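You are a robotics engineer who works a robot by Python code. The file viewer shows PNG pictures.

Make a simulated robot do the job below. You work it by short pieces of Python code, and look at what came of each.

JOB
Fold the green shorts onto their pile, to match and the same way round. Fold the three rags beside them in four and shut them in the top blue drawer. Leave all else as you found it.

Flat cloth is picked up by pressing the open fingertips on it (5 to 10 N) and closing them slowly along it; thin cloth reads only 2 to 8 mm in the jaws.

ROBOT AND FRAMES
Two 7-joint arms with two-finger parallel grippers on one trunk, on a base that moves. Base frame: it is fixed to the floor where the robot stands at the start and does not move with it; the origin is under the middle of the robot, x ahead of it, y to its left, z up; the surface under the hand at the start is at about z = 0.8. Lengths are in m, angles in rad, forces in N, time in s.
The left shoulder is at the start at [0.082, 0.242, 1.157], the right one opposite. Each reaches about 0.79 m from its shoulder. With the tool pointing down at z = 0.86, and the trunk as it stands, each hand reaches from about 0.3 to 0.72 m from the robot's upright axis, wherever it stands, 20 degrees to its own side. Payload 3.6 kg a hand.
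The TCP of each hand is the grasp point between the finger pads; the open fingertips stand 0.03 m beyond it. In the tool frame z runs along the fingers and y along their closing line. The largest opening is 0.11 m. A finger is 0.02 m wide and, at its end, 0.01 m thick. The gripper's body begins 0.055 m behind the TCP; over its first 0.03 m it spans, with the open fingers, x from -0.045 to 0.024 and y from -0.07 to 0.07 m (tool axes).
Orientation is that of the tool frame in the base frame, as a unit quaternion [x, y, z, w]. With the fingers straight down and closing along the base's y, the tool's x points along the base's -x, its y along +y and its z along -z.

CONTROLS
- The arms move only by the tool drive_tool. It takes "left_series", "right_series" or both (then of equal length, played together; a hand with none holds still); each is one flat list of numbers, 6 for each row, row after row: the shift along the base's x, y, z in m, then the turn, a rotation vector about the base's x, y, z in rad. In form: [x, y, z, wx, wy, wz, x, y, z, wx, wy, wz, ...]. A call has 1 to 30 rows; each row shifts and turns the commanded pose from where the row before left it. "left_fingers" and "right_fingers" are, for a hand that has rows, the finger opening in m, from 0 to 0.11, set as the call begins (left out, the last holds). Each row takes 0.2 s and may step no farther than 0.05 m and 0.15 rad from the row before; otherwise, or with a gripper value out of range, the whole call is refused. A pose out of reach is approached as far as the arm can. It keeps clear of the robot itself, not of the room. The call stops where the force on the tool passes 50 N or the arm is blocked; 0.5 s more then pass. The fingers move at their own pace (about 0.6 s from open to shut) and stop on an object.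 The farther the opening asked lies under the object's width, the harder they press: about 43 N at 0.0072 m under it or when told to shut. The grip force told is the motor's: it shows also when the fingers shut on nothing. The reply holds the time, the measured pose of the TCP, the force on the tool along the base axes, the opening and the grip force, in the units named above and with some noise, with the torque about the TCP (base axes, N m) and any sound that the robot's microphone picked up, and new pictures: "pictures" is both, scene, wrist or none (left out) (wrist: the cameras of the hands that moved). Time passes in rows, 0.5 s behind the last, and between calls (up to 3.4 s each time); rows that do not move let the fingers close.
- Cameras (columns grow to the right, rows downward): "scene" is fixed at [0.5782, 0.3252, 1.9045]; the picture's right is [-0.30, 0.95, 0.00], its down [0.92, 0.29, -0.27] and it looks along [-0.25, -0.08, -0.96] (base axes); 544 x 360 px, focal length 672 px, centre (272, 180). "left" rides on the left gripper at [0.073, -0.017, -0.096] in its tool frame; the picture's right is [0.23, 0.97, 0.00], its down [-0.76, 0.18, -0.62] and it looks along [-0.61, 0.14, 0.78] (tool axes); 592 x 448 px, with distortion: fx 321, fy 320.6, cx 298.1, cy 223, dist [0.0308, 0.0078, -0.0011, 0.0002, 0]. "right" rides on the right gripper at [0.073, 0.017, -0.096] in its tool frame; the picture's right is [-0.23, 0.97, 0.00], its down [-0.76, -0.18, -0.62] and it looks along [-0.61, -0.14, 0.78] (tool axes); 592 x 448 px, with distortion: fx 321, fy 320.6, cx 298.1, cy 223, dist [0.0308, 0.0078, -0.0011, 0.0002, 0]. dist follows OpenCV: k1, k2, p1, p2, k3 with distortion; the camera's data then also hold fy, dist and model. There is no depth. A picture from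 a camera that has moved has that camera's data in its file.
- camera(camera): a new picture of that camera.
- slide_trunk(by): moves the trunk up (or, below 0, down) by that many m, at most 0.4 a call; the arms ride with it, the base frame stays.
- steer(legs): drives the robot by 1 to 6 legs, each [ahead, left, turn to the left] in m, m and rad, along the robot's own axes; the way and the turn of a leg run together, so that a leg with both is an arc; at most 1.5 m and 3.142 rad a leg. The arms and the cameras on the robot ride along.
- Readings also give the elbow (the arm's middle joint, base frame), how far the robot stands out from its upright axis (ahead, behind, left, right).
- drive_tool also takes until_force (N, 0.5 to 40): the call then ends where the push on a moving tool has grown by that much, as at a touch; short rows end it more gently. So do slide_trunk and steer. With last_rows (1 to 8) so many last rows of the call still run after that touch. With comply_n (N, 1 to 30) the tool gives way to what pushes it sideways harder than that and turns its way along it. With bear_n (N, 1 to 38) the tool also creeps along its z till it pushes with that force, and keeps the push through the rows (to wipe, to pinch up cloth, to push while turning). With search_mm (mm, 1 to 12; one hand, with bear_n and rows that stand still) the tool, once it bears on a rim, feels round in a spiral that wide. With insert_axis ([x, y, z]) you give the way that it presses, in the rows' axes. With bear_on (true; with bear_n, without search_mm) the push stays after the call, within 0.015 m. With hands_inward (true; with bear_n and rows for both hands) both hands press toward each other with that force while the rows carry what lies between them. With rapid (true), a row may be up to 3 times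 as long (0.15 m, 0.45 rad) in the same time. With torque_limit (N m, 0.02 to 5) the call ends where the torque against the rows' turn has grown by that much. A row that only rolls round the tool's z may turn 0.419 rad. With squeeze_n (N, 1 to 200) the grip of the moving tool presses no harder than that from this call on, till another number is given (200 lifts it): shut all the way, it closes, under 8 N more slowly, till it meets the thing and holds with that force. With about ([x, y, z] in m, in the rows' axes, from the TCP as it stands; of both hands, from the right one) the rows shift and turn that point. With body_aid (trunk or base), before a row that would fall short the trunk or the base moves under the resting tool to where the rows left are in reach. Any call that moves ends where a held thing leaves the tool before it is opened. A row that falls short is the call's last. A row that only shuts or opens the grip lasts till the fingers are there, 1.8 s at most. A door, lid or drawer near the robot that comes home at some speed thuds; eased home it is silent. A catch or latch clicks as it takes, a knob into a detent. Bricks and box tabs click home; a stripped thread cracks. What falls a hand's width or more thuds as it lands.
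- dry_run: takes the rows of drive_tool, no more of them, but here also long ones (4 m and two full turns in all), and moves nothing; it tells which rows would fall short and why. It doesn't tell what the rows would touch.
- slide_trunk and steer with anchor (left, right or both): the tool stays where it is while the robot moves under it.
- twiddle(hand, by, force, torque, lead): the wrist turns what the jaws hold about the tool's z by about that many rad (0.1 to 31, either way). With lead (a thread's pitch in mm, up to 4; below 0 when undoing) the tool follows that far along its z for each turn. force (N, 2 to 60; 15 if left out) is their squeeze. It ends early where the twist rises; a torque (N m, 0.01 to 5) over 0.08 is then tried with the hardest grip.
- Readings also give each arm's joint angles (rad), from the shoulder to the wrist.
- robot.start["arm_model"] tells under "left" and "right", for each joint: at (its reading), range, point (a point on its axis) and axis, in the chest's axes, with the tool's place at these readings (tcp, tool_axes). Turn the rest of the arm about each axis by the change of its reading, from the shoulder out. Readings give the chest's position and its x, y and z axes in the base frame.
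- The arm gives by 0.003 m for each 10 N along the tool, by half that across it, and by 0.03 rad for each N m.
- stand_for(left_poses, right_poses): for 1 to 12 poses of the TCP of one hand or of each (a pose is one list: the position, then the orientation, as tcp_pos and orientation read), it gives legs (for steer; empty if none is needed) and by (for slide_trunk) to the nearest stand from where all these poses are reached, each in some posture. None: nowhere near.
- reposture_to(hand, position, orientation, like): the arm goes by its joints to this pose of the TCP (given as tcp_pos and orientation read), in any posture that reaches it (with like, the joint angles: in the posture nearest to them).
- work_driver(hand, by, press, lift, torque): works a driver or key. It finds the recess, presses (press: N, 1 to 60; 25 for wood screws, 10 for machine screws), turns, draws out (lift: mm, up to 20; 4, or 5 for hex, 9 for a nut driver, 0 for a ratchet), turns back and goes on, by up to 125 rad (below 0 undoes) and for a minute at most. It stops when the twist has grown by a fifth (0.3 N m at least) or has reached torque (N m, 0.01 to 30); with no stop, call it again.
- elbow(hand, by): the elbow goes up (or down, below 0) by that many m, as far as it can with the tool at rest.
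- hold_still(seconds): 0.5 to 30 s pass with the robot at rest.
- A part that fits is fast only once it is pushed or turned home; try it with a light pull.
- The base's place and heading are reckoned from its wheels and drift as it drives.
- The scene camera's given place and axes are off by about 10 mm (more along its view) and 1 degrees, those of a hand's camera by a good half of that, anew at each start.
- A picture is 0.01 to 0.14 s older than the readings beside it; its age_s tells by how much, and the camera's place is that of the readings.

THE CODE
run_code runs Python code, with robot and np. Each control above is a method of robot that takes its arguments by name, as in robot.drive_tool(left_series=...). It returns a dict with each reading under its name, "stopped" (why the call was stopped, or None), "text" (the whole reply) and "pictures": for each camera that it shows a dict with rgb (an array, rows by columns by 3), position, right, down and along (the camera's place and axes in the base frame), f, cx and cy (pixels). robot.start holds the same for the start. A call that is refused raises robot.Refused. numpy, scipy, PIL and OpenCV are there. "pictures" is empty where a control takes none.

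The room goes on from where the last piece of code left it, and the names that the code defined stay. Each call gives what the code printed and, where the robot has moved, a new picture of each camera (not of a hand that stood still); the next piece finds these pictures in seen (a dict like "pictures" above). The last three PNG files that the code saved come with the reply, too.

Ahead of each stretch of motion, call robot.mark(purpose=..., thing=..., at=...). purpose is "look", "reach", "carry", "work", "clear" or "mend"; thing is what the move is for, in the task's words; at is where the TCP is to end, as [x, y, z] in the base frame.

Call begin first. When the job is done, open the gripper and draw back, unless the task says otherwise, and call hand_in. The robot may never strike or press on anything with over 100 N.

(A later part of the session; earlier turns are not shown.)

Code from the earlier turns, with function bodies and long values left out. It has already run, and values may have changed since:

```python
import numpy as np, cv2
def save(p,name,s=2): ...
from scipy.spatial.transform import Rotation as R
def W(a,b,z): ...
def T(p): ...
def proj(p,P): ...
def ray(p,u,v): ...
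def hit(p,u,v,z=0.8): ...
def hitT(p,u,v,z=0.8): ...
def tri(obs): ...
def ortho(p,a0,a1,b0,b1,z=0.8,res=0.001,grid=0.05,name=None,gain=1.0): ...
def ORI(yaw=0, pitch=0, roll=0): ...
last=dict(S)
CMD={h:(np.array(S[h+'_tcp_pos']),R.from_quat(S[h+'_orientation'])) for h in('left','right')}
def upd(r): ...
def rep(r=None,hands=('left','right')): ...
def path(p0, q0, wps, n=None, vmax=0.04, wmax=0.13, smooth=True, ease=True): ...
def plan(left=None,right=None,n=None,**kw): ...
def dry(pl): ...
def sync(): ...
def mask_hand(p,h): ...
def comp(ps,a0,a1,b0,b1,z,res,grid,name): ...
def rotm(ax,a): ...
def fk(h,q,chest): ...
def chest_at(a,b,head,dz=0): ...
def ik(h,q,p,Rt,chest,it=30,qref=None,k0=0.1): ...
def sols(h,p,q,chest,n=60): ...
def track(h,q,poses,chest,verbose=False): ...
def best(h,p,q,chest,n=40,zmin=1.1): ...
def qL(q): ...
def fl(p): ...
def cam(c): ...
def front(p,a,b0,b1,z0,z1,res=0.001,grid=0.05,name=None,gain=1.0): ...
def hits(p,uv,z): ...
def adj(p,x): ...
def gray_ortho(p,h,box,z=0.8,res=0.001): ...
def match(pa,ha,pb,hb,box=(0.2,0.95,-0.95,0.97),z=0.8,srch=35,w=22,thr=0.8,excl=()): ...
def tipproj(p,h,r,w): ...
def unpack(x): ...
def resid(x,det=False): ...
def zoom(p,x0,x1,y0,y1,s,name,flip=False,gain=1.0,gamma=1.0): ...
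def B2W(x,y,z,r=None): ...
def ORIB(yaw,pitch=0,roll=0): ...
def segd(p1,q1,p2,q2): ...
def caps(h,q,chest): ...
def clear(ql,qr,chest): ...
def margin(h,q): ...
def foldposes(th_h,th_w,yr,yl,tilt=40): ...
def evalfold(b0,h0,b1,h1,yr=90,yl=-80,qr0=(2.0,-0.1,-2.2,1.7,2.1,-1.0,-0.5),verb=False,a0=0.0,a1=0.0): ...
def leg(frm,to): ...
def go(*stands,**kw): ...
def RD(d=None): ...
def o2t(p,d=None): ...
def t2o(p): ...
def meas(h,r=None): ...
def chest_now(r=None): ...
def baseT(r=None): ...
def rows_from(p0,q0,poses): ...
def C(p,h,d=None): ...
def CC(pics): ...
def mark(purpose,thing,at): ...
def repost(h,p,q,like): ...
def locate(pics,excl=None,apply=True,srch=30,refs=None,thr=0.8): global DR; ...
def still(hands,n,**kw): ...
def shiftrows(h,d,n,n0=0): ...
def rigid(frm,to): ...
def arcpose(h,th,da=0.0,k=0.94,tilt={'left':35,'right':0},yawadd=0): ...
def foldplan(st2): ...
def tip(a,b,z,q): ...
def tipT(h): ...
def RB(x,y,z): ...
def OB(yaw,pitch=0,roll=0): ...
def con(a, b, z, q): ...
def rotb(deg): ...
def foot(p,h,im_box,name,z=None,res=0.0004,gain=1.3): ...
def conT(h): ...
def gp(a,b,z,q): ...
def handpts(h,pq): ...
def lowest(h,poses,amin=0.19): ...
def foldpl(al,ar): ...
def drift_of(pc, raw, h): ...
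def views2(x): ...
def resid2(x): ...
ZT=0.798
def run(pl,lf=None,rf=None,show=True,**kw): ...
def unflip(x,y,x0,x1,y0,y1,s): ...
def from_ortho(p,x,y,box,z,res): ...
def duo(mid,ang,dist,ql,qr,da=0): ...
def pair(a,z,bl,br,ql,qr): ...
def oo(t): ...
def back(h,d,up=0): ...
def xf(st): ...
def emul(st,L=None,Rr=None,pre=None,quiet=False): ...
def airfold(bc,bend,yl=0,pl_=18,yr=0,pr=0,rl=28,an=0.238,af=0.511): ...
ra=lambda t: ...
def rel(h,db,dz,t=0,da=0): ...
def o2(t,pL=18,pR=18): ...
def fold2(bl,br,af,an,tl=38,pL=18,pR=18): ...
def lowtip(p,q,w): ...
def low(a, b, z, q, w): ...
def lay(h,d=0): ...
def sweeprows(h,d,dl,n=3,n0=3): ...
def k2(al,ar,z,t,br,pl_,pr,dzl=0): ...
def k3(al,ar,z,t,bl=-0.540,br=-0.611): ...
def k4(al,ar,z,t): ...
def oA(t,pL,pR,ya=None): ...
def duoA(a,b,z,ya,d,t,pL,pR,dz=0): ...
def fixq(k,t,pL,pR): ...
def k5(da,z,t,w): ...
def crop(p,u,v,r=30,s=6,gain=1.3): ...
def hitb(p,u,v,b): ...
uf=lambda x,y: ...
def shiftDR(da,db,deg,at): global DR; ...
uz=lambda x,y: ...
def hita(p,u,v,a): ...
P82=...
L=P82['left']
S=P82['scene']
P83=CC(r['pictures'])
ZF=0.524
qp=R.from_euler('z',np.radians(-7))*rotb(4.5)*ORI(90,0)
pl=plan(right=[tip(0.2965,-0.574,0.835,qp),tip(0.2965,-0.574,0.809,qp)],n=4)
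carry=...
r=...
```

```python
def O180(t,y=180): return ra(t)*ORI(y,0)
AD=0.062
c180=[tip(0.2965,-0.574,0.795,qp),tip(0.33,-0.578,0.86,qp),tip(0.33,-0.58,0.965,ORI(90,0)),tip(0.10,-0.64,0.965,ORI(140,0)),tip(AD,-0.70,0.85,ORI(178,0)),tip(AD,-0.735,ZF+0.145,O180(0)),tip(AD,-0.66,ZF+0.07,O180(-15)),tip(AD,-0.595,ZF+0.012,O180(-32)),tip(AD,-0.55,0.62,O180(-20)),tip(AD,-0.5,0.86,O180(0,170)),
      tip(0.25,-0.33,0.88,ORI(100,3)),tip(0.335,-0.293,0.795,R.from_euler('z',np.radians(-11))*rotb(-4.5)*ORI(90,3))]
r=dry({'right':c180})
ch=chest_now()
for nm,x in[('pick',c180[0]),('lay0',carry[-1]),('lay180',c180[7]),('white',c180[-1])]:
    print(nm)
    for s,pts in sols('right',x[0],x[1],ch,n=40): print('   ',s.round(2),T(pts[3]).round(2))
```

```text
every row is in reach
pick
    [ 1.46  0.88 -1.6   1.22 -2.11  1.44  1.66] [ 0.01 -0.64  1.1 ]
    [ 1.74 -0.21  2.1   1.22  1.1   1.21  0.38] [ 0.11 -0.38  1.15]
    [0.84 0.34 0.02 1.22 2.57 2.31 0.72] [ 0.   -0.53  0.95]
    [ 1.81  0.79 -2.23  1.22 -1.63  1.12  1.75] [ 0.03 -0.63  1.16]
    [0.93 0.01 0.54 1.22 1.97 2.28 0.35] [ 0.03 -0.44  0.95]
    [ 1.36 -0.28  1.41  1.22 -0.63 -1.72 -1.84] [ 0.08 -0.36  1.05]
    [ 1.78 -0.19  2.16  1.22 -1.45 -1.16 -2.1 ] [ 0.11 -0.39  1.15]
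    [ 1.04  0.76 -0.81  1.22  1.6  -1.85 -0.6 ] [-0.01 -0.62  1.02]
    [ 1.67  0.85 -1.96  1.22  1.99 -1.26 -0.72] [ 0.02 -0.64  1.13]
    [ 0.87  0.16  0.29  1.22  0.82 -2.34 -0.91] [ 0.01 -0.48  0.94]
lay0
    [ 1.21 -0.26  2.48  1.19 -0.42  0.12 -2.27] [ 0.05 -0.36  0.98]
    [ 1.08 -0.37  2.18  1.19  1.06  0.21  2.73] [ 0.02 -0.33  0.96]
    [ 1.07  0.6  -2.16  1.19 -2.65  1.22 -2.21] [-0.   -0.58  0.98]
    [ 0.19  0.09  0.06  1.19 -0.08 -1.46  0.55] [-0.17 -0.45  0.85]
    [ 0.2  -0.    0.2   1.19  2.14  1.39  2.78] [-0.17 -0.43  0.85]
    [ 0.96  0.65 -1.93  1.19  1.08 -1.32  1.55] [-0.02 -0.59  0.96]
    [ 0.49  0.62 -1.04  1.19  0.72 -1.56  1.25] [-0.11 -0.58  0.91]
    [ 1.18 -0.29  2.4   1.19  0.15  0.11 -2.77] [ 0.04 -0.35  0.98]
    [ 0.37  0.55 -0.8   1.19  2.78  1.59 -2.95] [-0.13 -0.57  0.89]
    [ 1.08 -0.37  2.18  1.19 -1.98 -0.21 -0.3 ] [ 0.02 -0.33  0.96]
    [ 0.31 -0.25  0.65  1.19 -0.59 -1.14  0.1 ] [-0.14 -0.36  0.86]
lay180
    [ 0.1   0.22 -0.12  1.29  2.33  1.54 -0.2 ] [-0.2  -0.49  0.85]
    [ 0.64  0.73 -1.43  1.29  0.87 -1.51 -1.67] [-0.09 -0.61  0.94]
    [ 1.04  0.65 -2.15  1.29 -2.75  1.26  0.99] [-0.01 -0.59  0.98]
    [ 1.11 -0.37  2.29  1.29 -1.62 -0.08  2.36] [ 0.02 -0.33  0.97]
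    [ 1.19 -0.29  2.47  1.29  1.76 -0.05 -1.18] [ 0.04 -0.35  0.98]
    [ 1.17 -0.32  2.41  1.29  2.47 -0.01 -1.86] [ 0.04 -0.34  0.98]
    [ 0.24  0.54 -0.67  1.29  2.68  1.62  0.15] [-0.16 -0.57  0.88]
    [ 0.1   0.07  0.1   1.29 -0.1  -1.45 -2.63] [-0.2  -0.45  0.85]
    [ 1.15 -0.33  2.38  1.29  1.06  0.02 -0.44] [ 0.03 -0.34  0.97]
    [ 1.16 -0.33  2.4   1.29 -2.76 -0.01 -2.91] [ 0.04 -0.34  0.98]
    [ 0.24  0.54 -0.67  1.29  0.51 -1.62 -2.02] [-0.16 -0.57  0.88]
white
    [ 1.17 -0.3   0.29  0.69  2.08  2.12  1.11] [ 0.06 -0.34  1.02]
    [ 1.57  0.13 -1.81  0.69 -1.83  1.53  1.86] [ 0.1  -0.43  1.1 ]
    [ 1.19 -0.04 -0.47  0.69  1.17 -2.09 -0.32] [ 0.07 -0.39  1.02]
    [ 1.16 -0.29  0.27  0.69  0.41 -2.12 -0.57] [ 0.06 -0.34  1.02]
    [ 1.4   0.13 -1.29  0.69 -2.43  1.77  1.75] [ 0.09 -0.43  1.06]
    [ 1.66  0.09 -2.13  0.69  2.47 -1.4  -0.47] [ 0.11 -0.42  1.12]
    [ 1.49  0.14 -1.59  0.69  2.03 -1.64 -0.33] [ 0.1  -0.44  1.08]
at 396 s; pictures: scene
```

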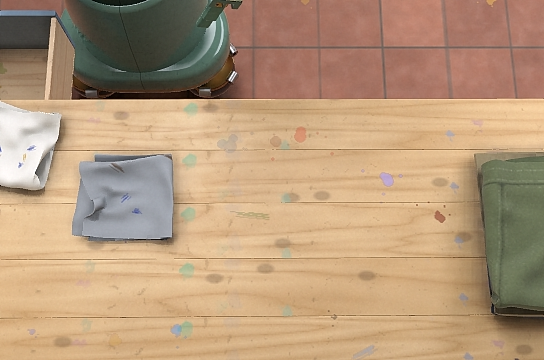

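```python
BOX={'table':([0.19,-0.93,0.76],[0.9,0.9,0.798]),'front':([-0.057,-0.769,0.515],[-0.040,-0.275,0.671]),'wallR':([-0.04,-0.766,0.515],[0.3,-0.754,0.657]),'wallL':([-0.04,-0.29,0.515],[0.3,-0.278,0.657]),'ped':([0.228,-0.785,0.671],[0.7,-0.26,0.687]),'floor':([-0.04,-0.76,0.5],[0.3,-0.28,ZF])}
def bdist(P,b): lo,hi=map(np.array,b); return np.linalg.norm(np.maximum(np.maximum(lo-P,P-hi),0),axis=1)
def clear(h,poses,skip=()):
    q=np.array(last[h+'_joint angles']); ch=chest_now(); res={}
    for i,(p,o) in enumerate(poses):
        q,e,er,pts=ik(h,q,p,o.as_matrix(),ch,it=25,k0=0.02)
        A=np.array([T(x) for x in pts]); seg=np.vstack([np.linspace(A[j],A[j+1],6) for j in(3,4,5)]+[np.linspace(A[6],T(p-o.apply([0,0,0.11])),5)])
        H=handpts(h,(p,o))
        for k,b in BOX.items():
            if k in skip: continue
            for nm,d in(('arm',bdist(seg,b).min()-0.052),('hand',bdist(H,b).min())):
                if (k,nm) not in res or d<res[(k,nm)][0]: res[(k,nm)]=(round(float(d),3),i)
    print({k[0]+'/'+k[1]:v for k,v in res.items() if v[0]<0.06},'J',q.round(2))
clear('right',path(*CMD['right'],c180[1:10],vmax=0.03))
```

```text
{'table/hand': (0.028, 36), 'front/arm': (0.05, 31), 'front/hand': (0.051, 31), 'wallR/hand': (0.057, 27), 'floor/hand': (0.058, 31)} J [ 1.66  1.36 -1.79  2.34 -2.29  1.63  0.7 ]
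at 396 s; pictures: none, as the robot has not moved
```

```python
print(tipT('right'),last['right_width'],baseT())
pl=plan(right=[tip(0.2965,-0.574,0.835,qp),tip(0.2965,-0.574,0.809,qp)],n=4)
r=dry({'right':pl['right']+c180[:8]})
if 'every' in r['text']:
    mark("reach","the folded pink rag",tip(0.2965,-0.574,0.802,qp)[0])
    run(pl,rf=0.04,show=False)
    r=still(('right',),5,bear_n=6,insert_axis=[0,0,-1],pictures='wrist'); print(tipT('right'),'out of reach' in r['text'])
    zoom(r['pictures']['right'],180,480,40,280,3.5,'o1.png',gain=1.5)
```

```text
[ 0.29095648 -0.57949673  0.86094546] 0.0503 (np.float64(-0.29041749107366105), np.float64(-0.1860342856429402), np.float64(0.5460100730713544))
every row is in reach
t 398.1 stopped None base [-0.2446, -0.2552, 0.247] trunk [-0.276, 0.487]
  right T [ 0.2946 -0.5736  0.8297] ypr [83.2  0.1 -4.6] F [-0.7 -0.5  5.7] w 0.0403 g 0.0 J [-1.13  2.53  0.43  1.22 -1.1   0.86  1.67] elb [ 0.01 -0.6   1.2 ]
[ 0.29698652 -0.57389216  0.79979464] False
at 398 s; pictures: scene, right, o1.png
```

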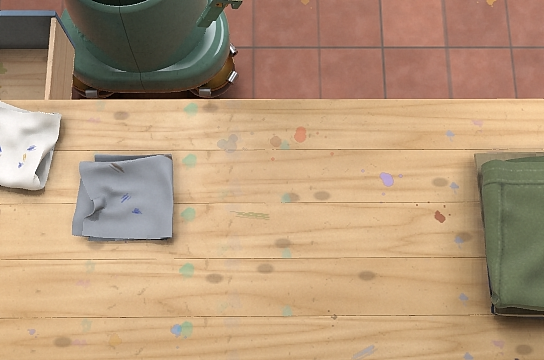

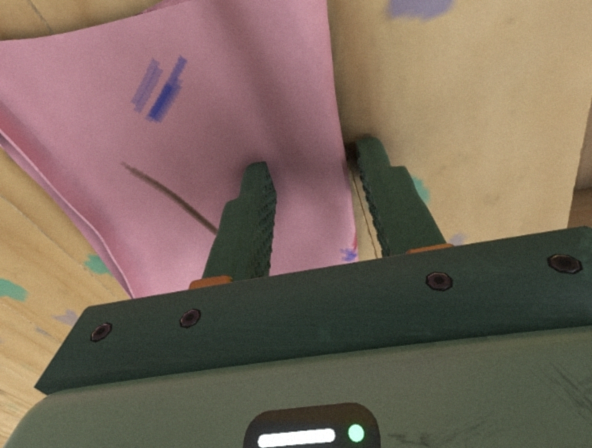

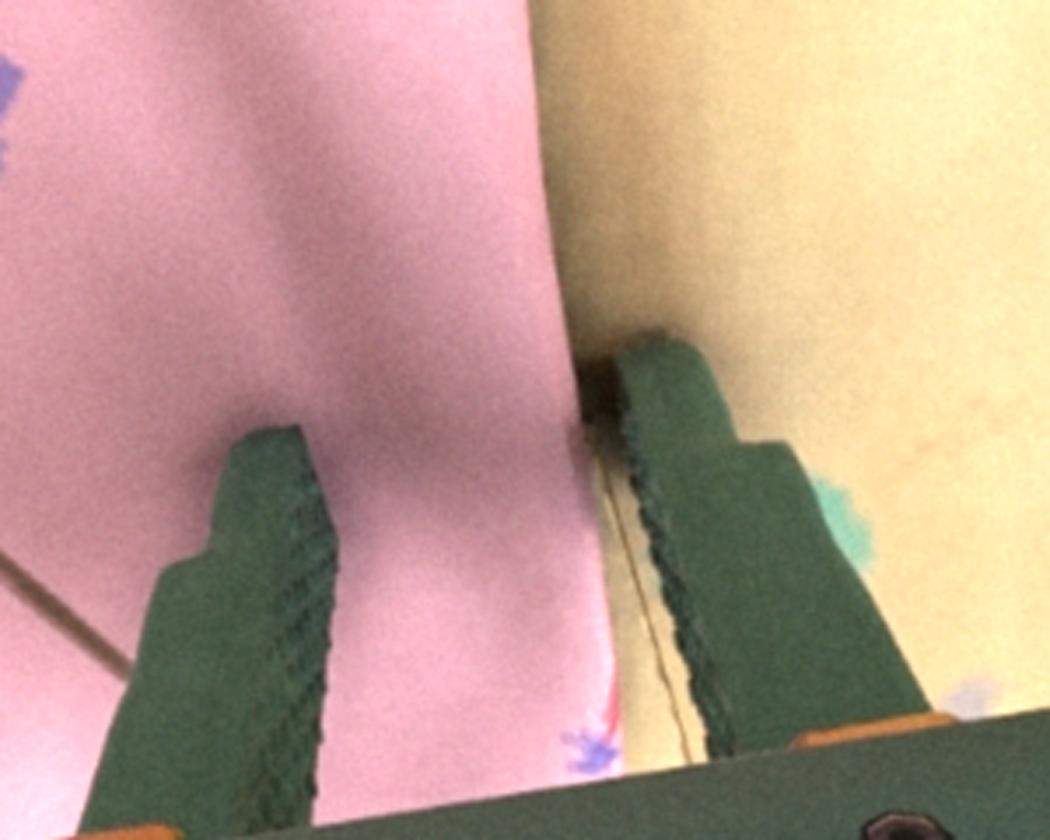

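```python
u=np.array([np.cos(np.radians(-7)),np.sin(np.radians(-7))])
mark("work","pinch the folded pink rag's fold edge",CMD['right'][0])
r=run({'right':sweeprows('right',W(*(0.011*u),0),[0,0,0],4,3)},rf=0.0,bear_n=6,insert_axis=[0,0,-1],squeeze_n=35,pictures='wrist'); print(tipT('right'),'out of reach' in r['text'])
zoom(r['pictures']['right'],150,480,0,280,3.2,'o1.png',gain=1.5)
L=C(cam('left'),'left'); zoom(L,250,400,260,345,7,'o2.png',flip=True)
```

```text
t 399.8 stopped None base [-0.2445, -0.2552, 0.247] trunk [-0.276, 0.487]
  right T [ 0.3039 -0.5747  0.8299] ypr [83.4 -0.1 -5.1] F [-2.3  1.9  6.2] w 0.0093 g 29.3 J [-1.15  2.54  0.45  1.17 -1.09  0.87  1.64] elb [ 0.01 -0.59  1.2 ]
[ 0.30659167 -0.57500399  0.80001937] False
at 400 s; pictures: scene, right, o1.png, o2.png
```

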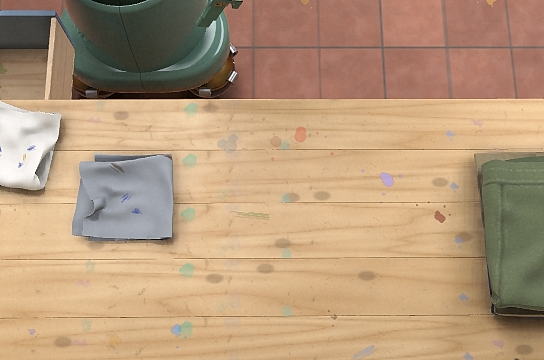

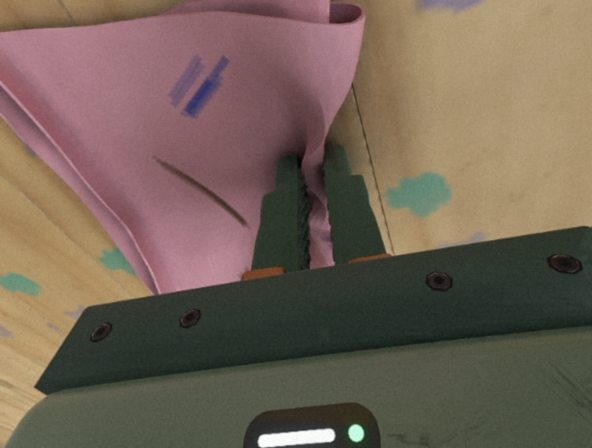

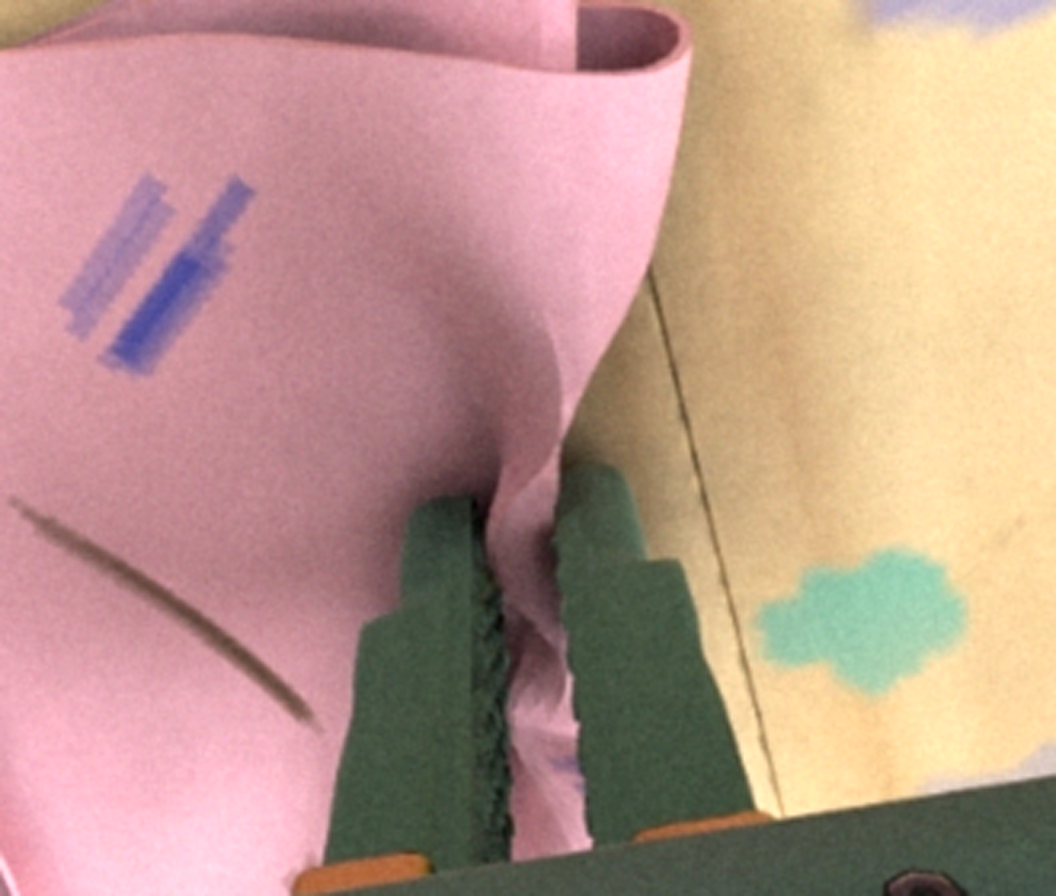

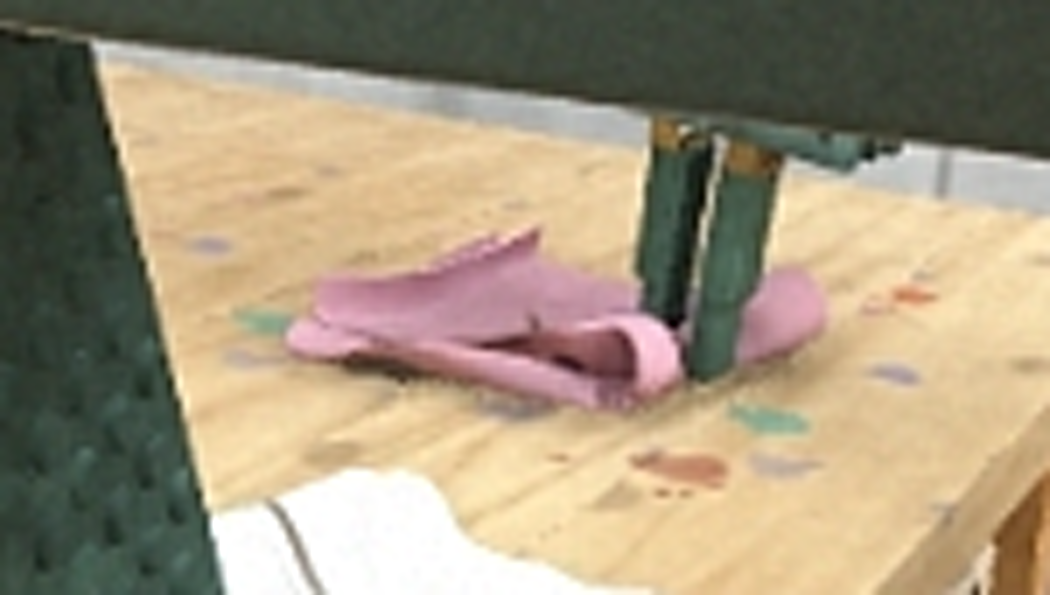

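```python
t=tipT('right')
pl=plan(right=[tip(t[0]+0.006,t[1],0.84,qp),tip(t[0]+0.015,t[1]-0.003,0.90,ORI(86,0,-2)),tip(t[0]+0.005,t[1]-0.008,0.955,ORI(92,0))],vmax=0.025)
pl={'right':[CMD['right']]+pl['right']}
r=dry({'right':pl['right']+c180[3:8]})
if 'every' in r['text']:
    mark("carry","the folded pink rag, into the top drawer",c180[7][0])
    r=run(pl,pictures='wrist'); P84=CC(r['pictures']); P84['left']=C(cam('left'),'left')
    zoom(P84['right'],150,480,0,280,3.2,'o1.png',gain=1.5); zoom(P84['left'],250,400,260,345,7,'o2.png',flip=True)
```

```text
every row is in reach
t 402.1 stopped None base [-0.2446, -0.2552, 0.247] trunk [-0.276, 0.487]
  right T [ 0.3127 -0.5833  0.982 ] ypr [91.8 -0.2  0.4] F [-0.7  0.9 -0.2] w 0.0067 g 32.1 J [-0.91  2.5   0.56  1.1  -1.27  1.43  1.26] elb [-0.01 -0.6   1.26]
at 402 s; pictures: scene, right, o1.png, o2.png
```

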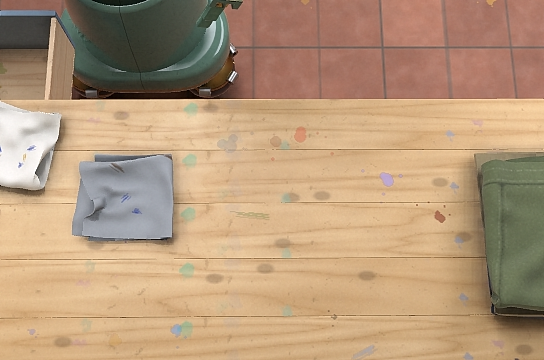

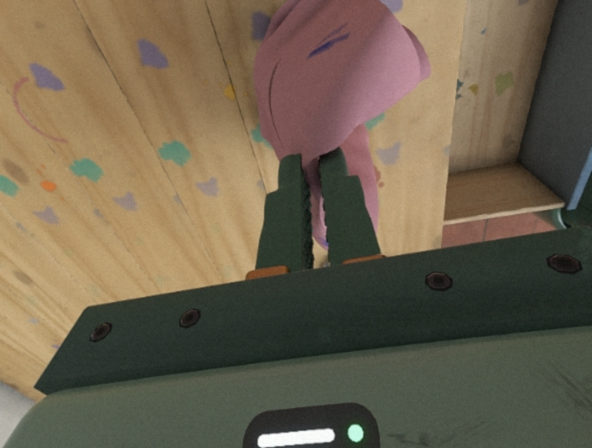

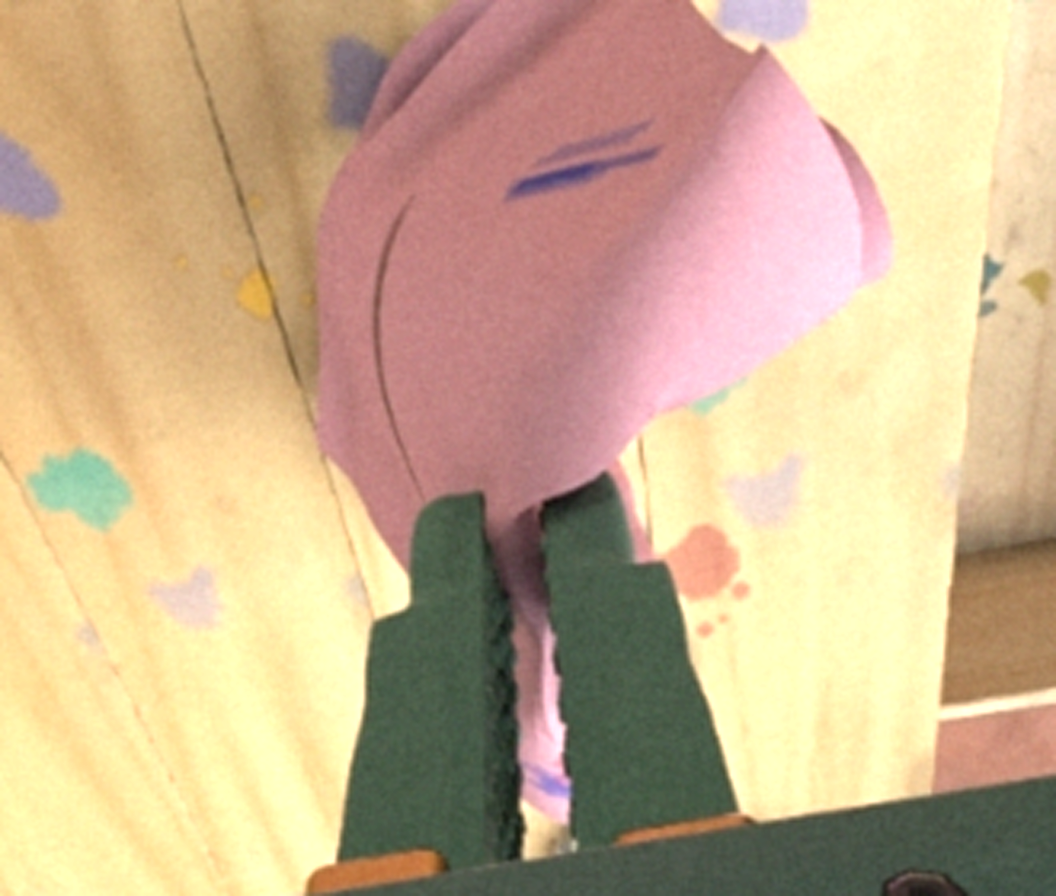

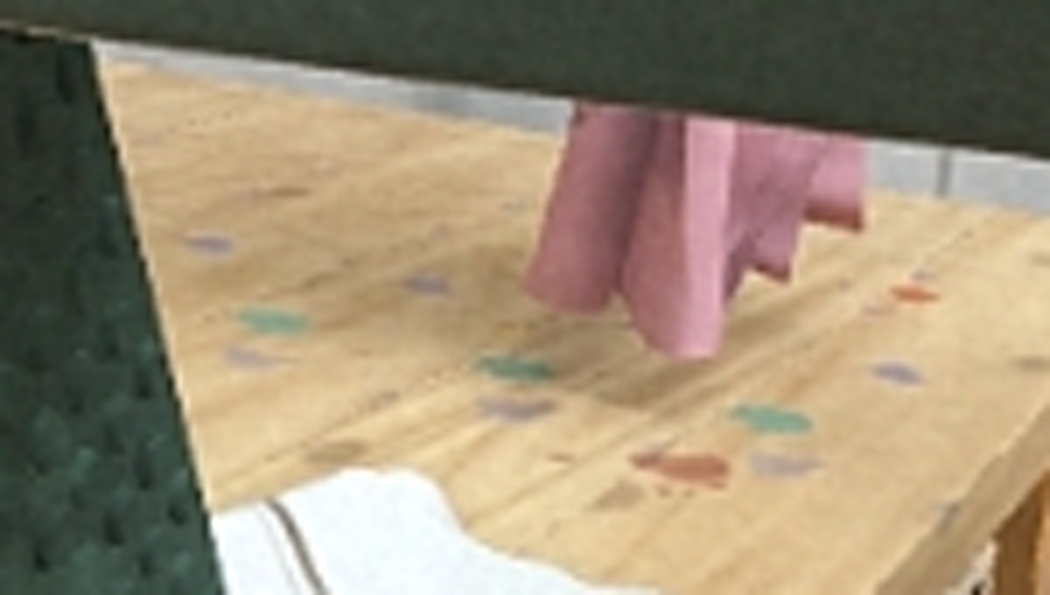

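```python
AD=0.060
w1=[tip(0.13,-0.50,0.952,ORI(138,0)),tip(AD+0.003,-0.385,0.885,ORI(174,0)),tip(AD,-0.34,0.77,O180(0)),tip(AD,-0.337,0.675,O180(0))]
w2=[tip(AD,-0.352,0.648,O180(3)),tip(AD,-0.42,0.583,O180(18)),tip(AD,-0.47,ZF+0.016,O180(33))]
w3=[tip(AD,-0.50,0.57,O180(28)),tip(AD,-0.51,0.64,O180(10))]
pl=plan(right=w1,vmax=0.035,wmax=0.11); print(len(pl['right']))
clear('right',path(*CMD['right'],w1+w2+w3,vmax=0.03))
r=dry({'right':[x for x in pl['right'][::2]]+w2+w3})
if 'every' in r['text']:
    r=run(pl,pictures='both'); P85=CC(r['pictures']); P85['left']=C(cam('left'),'left')
    zoom(P85['left'],130,350,110,280,5,'o2.png',flip=True); zoom(P85['scene'],0,100,0,110,6,'o3.png',gain=1.1)
```

```text
21
{'table/hand': (0.03, 21), 'front/arm': (0.048, 26), 'front/hand': (0.052, 26)} J [-1.12  2.5   0.    1.96 -2.83  0.09  2.18]
right hand would fall short: row 9, 10, 11, 12, 13, 14, 15, 16 (row 9: joint 1, 2 at its end (1 is at the shoulder); short by 0.013 m and 0.017 rad; another posture of the arm reaches the last pose; with body_aid the robot looks for a place from which the rows are in reach)
at 405 s; pictures: scene
```

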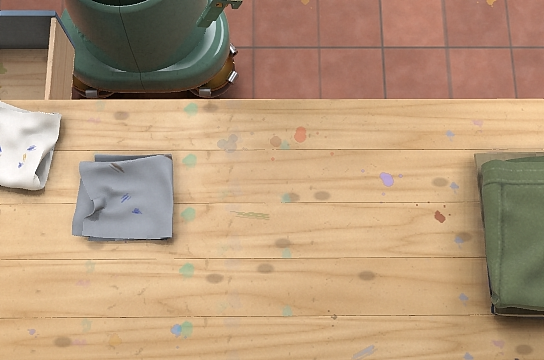

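```python
routes={
'A':[tip(0.10,-0.62,0.95,ORI(140,0)),tip(AD,-0.62,0.83,ORI(175,0)),tip(AD,-0.36,0.79,O180(0))],
'B':[tip(0.09,-0.58,0.95,ORI(140,0)),tip(AD,-0.55,0.80,ORI(175,0)),tip(AD,-0.35,0.72,O180(0))],
'C':[tip(0.10,-0.60,0.95,ORI(130,0)),tip(AD,-0.58,0.74,ORI(175,0)),tip(AD,-0.35,0.70,O180(0))],
'D':[tip(0.07,-0.55,0.95,ORI(150,0)),tip(AD,-0.48,0.78,ORI(178,0)),tip(AD,-0.35,0.70,O180(0))],
'E':[tip(0.10,-0.66,0.95,ORI(140,0)),tip(AD,-0.70,0.80,ORI(175,0)),tip(AD,-0.36,0.72,O180(0))]}
for k,w in routes.items():
    ps=path(*CMD['right'],w+[w1[-1]],n=22)
    rr=robot.dry_run(right_series=rows_from(*CMD['right'],ps+w2+w3)); print(k,rr['text'][:330])
```

```text
A every row is in reach
B right hand would fall short: row 19, 20, 21, 22, 23, 24, 25, 26, 27 (row 19: joint 1, 2 at its end (1 is at the shoulder); short by 0.033 m and 0.017 rad; another posture of the arm reaches the last pose; with body_aid the robot looks for a place from which the rows are in reach)
C right hand would fall short: row 18, 19, 20, 21, 22, 23, 24, 25, 26, 27 (row 18: joint 1, 2 at its end (1 is at the shoulder); short by 0.017 m and 0.0 rad; another posture of the arm reaches the last pose; with body_aid the robot looks for a place from which the rows are in reach)
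D right hand would fall short: row 19, 20, 21, 22, 23, 24, 25, 26, 27 (row 19: joint 1, 2 at its end (1 is at the shoulder); short by 0.03 m and 0.0 rad; another posture of the arm reaches the last pose; with body_aid the robot looks for a place from which the rows are in reach)
E every row is in reach
at 405 s; pictures: scene
```

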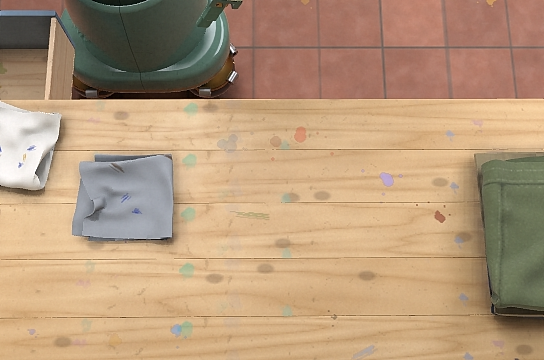

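```python
ps=path(*CMD['right'],routes['A']+[w1[-1]],n=22)
clear('right',ps)
r=run({'right':ps},pictures='both'); print('out of reach' in r['text']); P85=CC(r['pictures']); P85['left']=C(cam('left'),'left')
zoom(P85['left'],130,350,110,280,5,'o2.png',flip=True); zoom(P85['scene'],0,100,0,110,6,'o3.png',gain=1.1)
```

```text
{'table/hand': (0.03, 21)} J [-1.12  2.54  0.45  2.21 -2.26  0.67  1.56]
t 410.2 stopped None base [-0.2446, -0.2552, 0.247] trunk [-0.276, 0.487]
  right T [ 0.0602 -0.3374  0.7057] ypr [179.9   0.2  -0.1] F [-0.7  1.1 -0.1] w 0.003 g 43.0 J [ 0.92  0.7  -1.52  1.96 -2.83  1.64  0.84] elb [-0.07 -0.6   0.97]
False
at 410 s; pictures: scene, right, o2.png, o3.png
```

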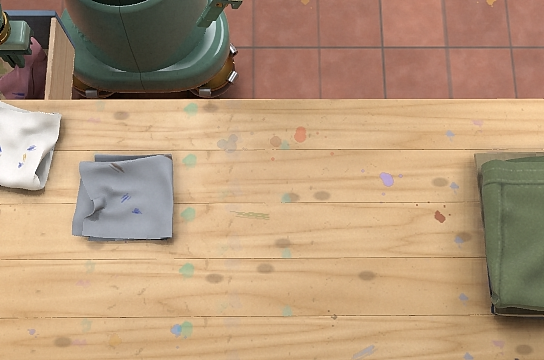

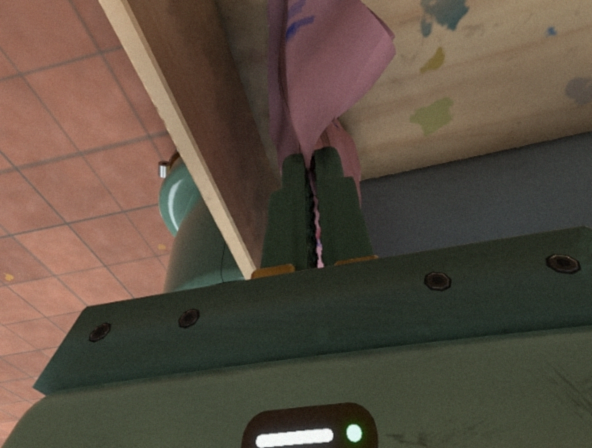

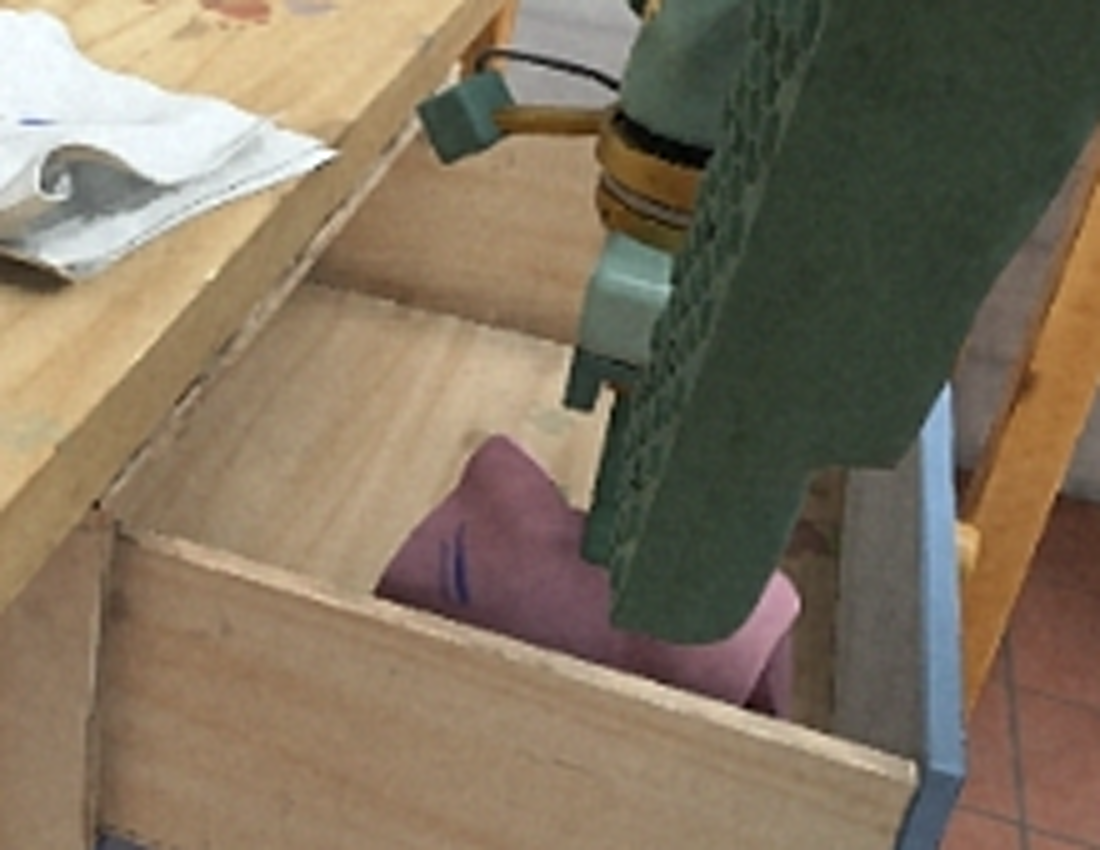

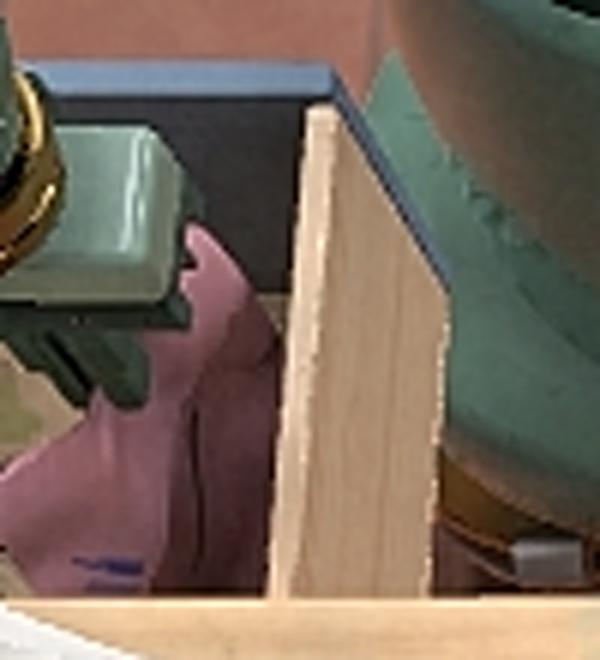

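```python
pR=cam('right'); zoom(pR,230,440,0,280,4,'o1.png',gain=2.2,gamma=0.8)
zoom(P84['right'],230,440,0,280,4,'o2.png',gain=1.6)
```

```text
at 411 s; pictures: o1.png, o2.png
```

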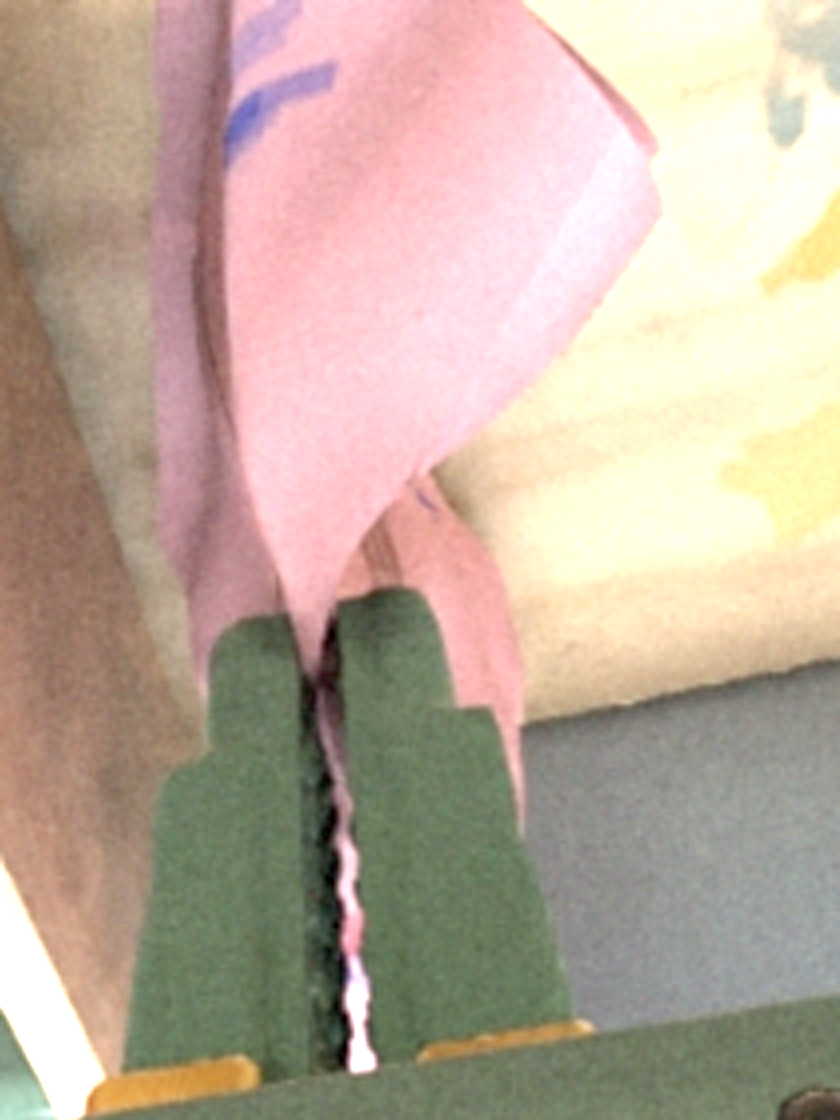

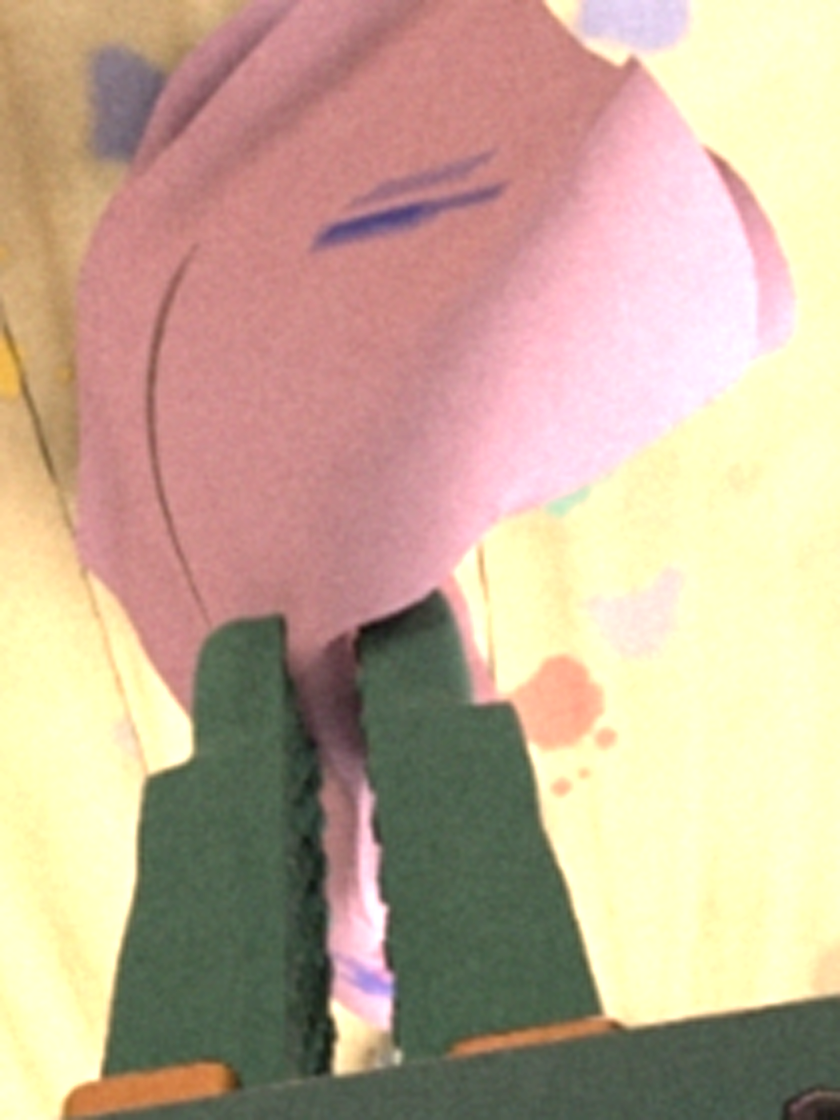

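```python
pc=C(pR,'right'); print('front junction',hita(pc,400,172,-0.040),hita(pc,560,137,-0.040),'left wall top',hitT(pc,185,130,0.657),'left junction',hitT(pc,262,130,ZF))
w2=[tip(AD,-0.352,0.650,O180(3)),tip(AD,-0.42,0.585,O180(17)),tip(AD,-0.472,ZF+0.017,O180(33))]
pl=plan(right=w2,vmax=0.02); print(len(pl['right']),lowtip(*w2[-1],0.03)); clear('right',pl['right'])
r=dry({'right':pl['right']+w3})
if 'every' in r['text']:
    r=run(pl,pictures='both'); P86=CC(r['pictures']); P86['left']=C(cam('left'),'left')
    zoom(P86['left'],130,350,110,280,5,'o2.png',flip=True); ortho(P86['right'],-0.06,0.18,-0.54,-0.27,z=ZF+0.005,res=0.0004,grid=0.02,gain=1.8,name='o1.png')
```

```text
front junction [-0.04   -0.4024  0.5381] [-0.04   -0.5382  0.5369] left wall top [ 0.087  -0.2771  0.657 ] left junction [ 0.0268 -0.2845  0.524 ]
12 0.5273840241246244
{'table/hand': (0.03, 3), 'front/arm': (0.048, 11), 'front/hand': (0.047, 11), 'floor/hand': (0.05, 11)} J [ 0.61  0.87 -1.38  1.15 -1.27  0.73 -0.53]
every row is in reach
t 413.8 stopped None base [-0.2445, -0.2552, 0.247] trunk [-0.276, 0.487]
  right T [ 0.0596 -0.4876  0.566 ] ypr [179.7  -0.1 -32.6] F [-0.2  0.9  0.9] w 0.003 g 43.4 J [ 0.53  0.86 -1.23  1.17 -1.42  0.78 -0.48] elb [-0.16 -0.64  0.95]
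at 414 s; pictures: scene, right, o2.png, o1.png
```

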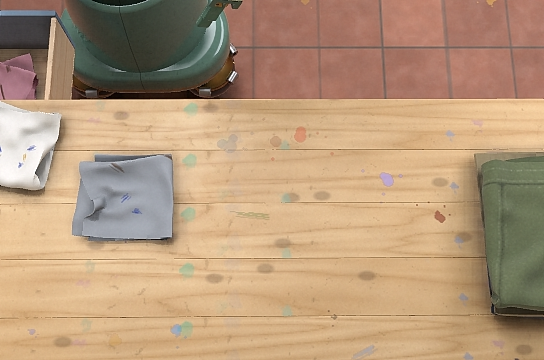

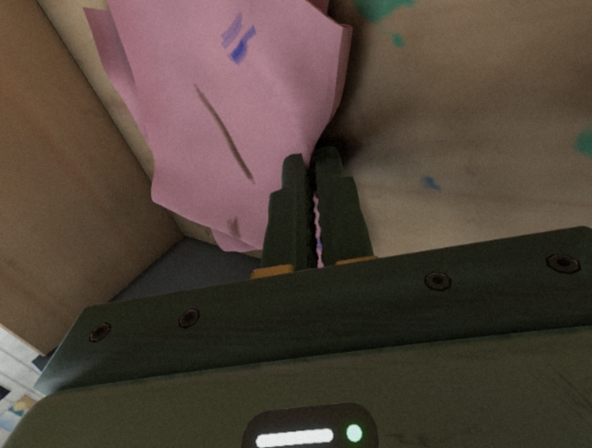

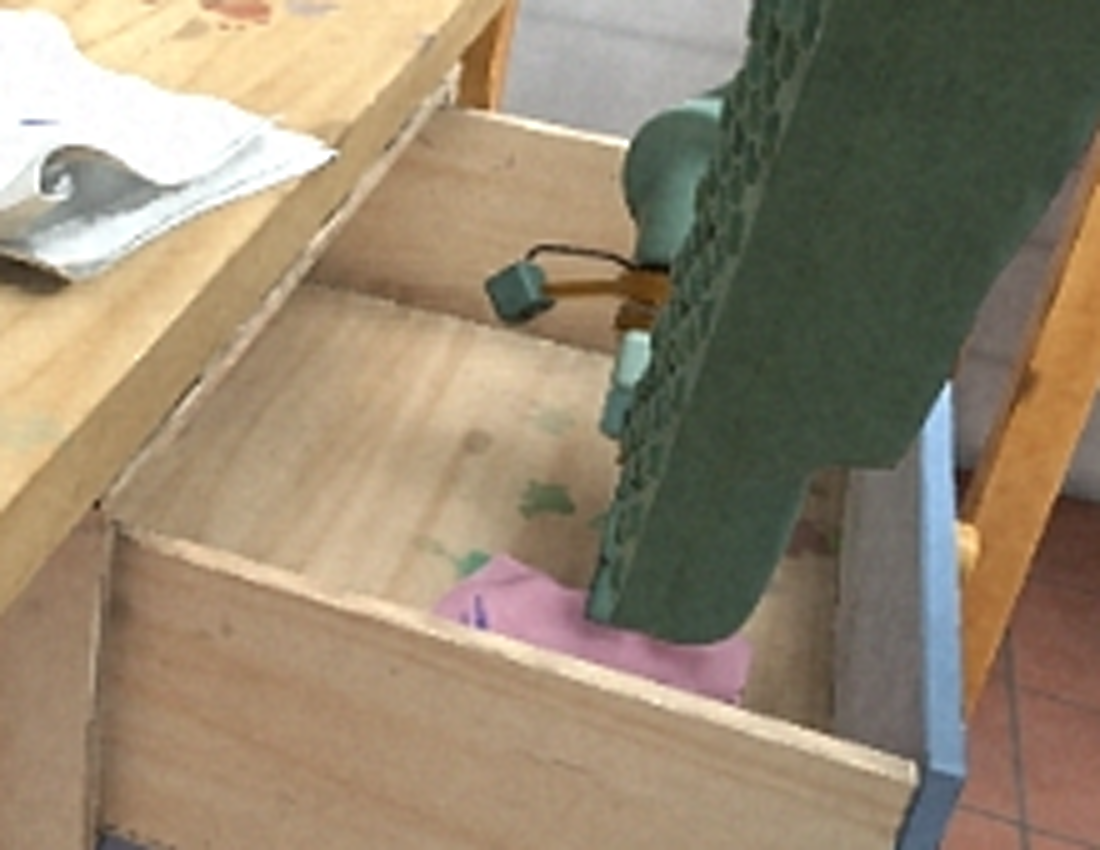

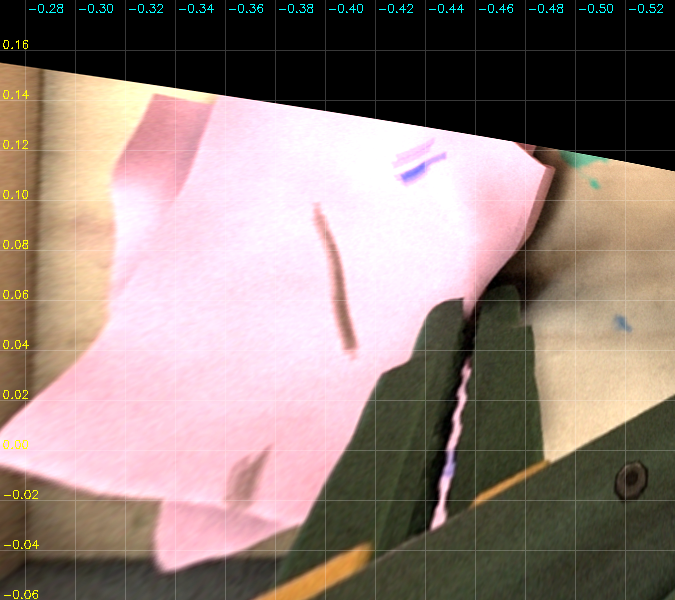

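```python
t=tipT('right'); print(t)
ql=ORI(176,-16)
pl=plan(right=[tip(AD,t[1]-0.006,t[2]+0.010,O180(32)),tip(AD,t[1]-0.034,t[2]+0.024,O180(24)),tip(AD+0.005,t[1]-0.03,0.63,ORI(180,-4,-10)),tip(AD+0.025,-0.42,0.70,ql)],vmax=0.025)
clear('right',pl['right']); r=dry(pl)
if 'every' in r['text']:
    mark("clear","the pink rag in the drawer",pl['right'][-1][0])
    r=run(pl,rf=0.03,pictures='both'); P87=CC(r['pictures']); P87['left']=C(cam('left'),'left')
    ortho(P87['right'],-0.06,0.20,-0.56,-0.26,z=0.538,res=0.0004,grid=0.02,gain=1.6,name='o1.png'); zoom(P87['scene'],0,100,0,110,6,'o3.png',gain=1.2)
```

```text
[ 0.05967433 -0.47145181  0.54073476]
{'table/hand': (0.034, 5), 'front/arm': (0.048, 0), 'front/hand': (0.051, 0)} J [ 1.72  0.69 -2.54  2.12 -2.83  1.04  1.73]
right hand would fall short: row 10, 11 (row 10: joint 5 at its end (1 is at the shoulder); short by 0.017 m and 0.052 rad; another posture of the arm reaches the last pose; with body_aid the robot looks for a place from which the rows are in reach)
at 414 s; pictures: scene
```

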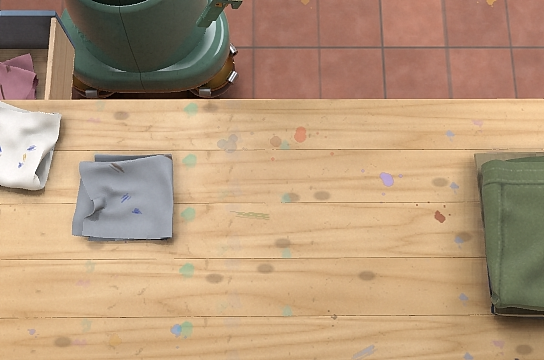

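```python
qw=R.from_euler('z',np.radians(-11))*rotb(-4.5)*ORI(90,3)
nxt=[tip(0.09,-0.43,0.84,ORI(95,8)),tip(0.24,-0.33,0.885,ORI(84,5)),tip(0.335,-0.293,0.86,qw),tip(0.335,-0.293,0.795,qw)]
pl=plan(right=[tip(AD,t[1]-0.006,t[2]+0.010,O180(32)),tip(AD,t[1]-0.034,t[2]+0.024,O180(24)),tip(AD,t[1]-0.036,0.62,ra(14)*ORI(160,0)),tip(AD,-0.48,0.70,ORI(105,10))],vmax=0.025,wmax=0.14)
clear('right',pl['right']); r=dry({'right':pl['right']+nxt})
if 'every' in r['text']:
    mark("clear","the pink rag in the drawer",pl['right'][-1][0])
    r=run(pl,rf=0.03,pictures='both'); P87=CC(r['pictures']); P87['left']=C(cam('left'),'left')
    ortho(P87['right'],-0.06,0.20,-0.56,-0.26,z=0.538,res=0.0004,grid=0.02,gain=1.6,name='o1.png'); zoom(P87['scene'],0,100,0,110,6,'o3.png',gain=1.2)
```

```text
{'table/hand': (0.036, 4), 'front/arm': (0.048, 0), 'front/hand': (0.037, 4)} J [ 0.83  1.18 -1.35  1.98 -2.34  1.23  1.79]
every row is in reach
t 416.9 stopped None base [-0.2445, -0.2552, 0.247] trunk [-0.276, 0.487]
  right T [ 0.0617 -0.4858  0.7298] ypr [105.5  10.2  -0.5] F [-0.2  0.5  0.7] w 0.03 g 0.0 J [ 0.72  1.18 -1.22  1.99 -2.36  1.27  1.75] elb [-0.17 -0.7   1.04]
at 417 s; pictures: scene, right, o1.png, o3.png
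```

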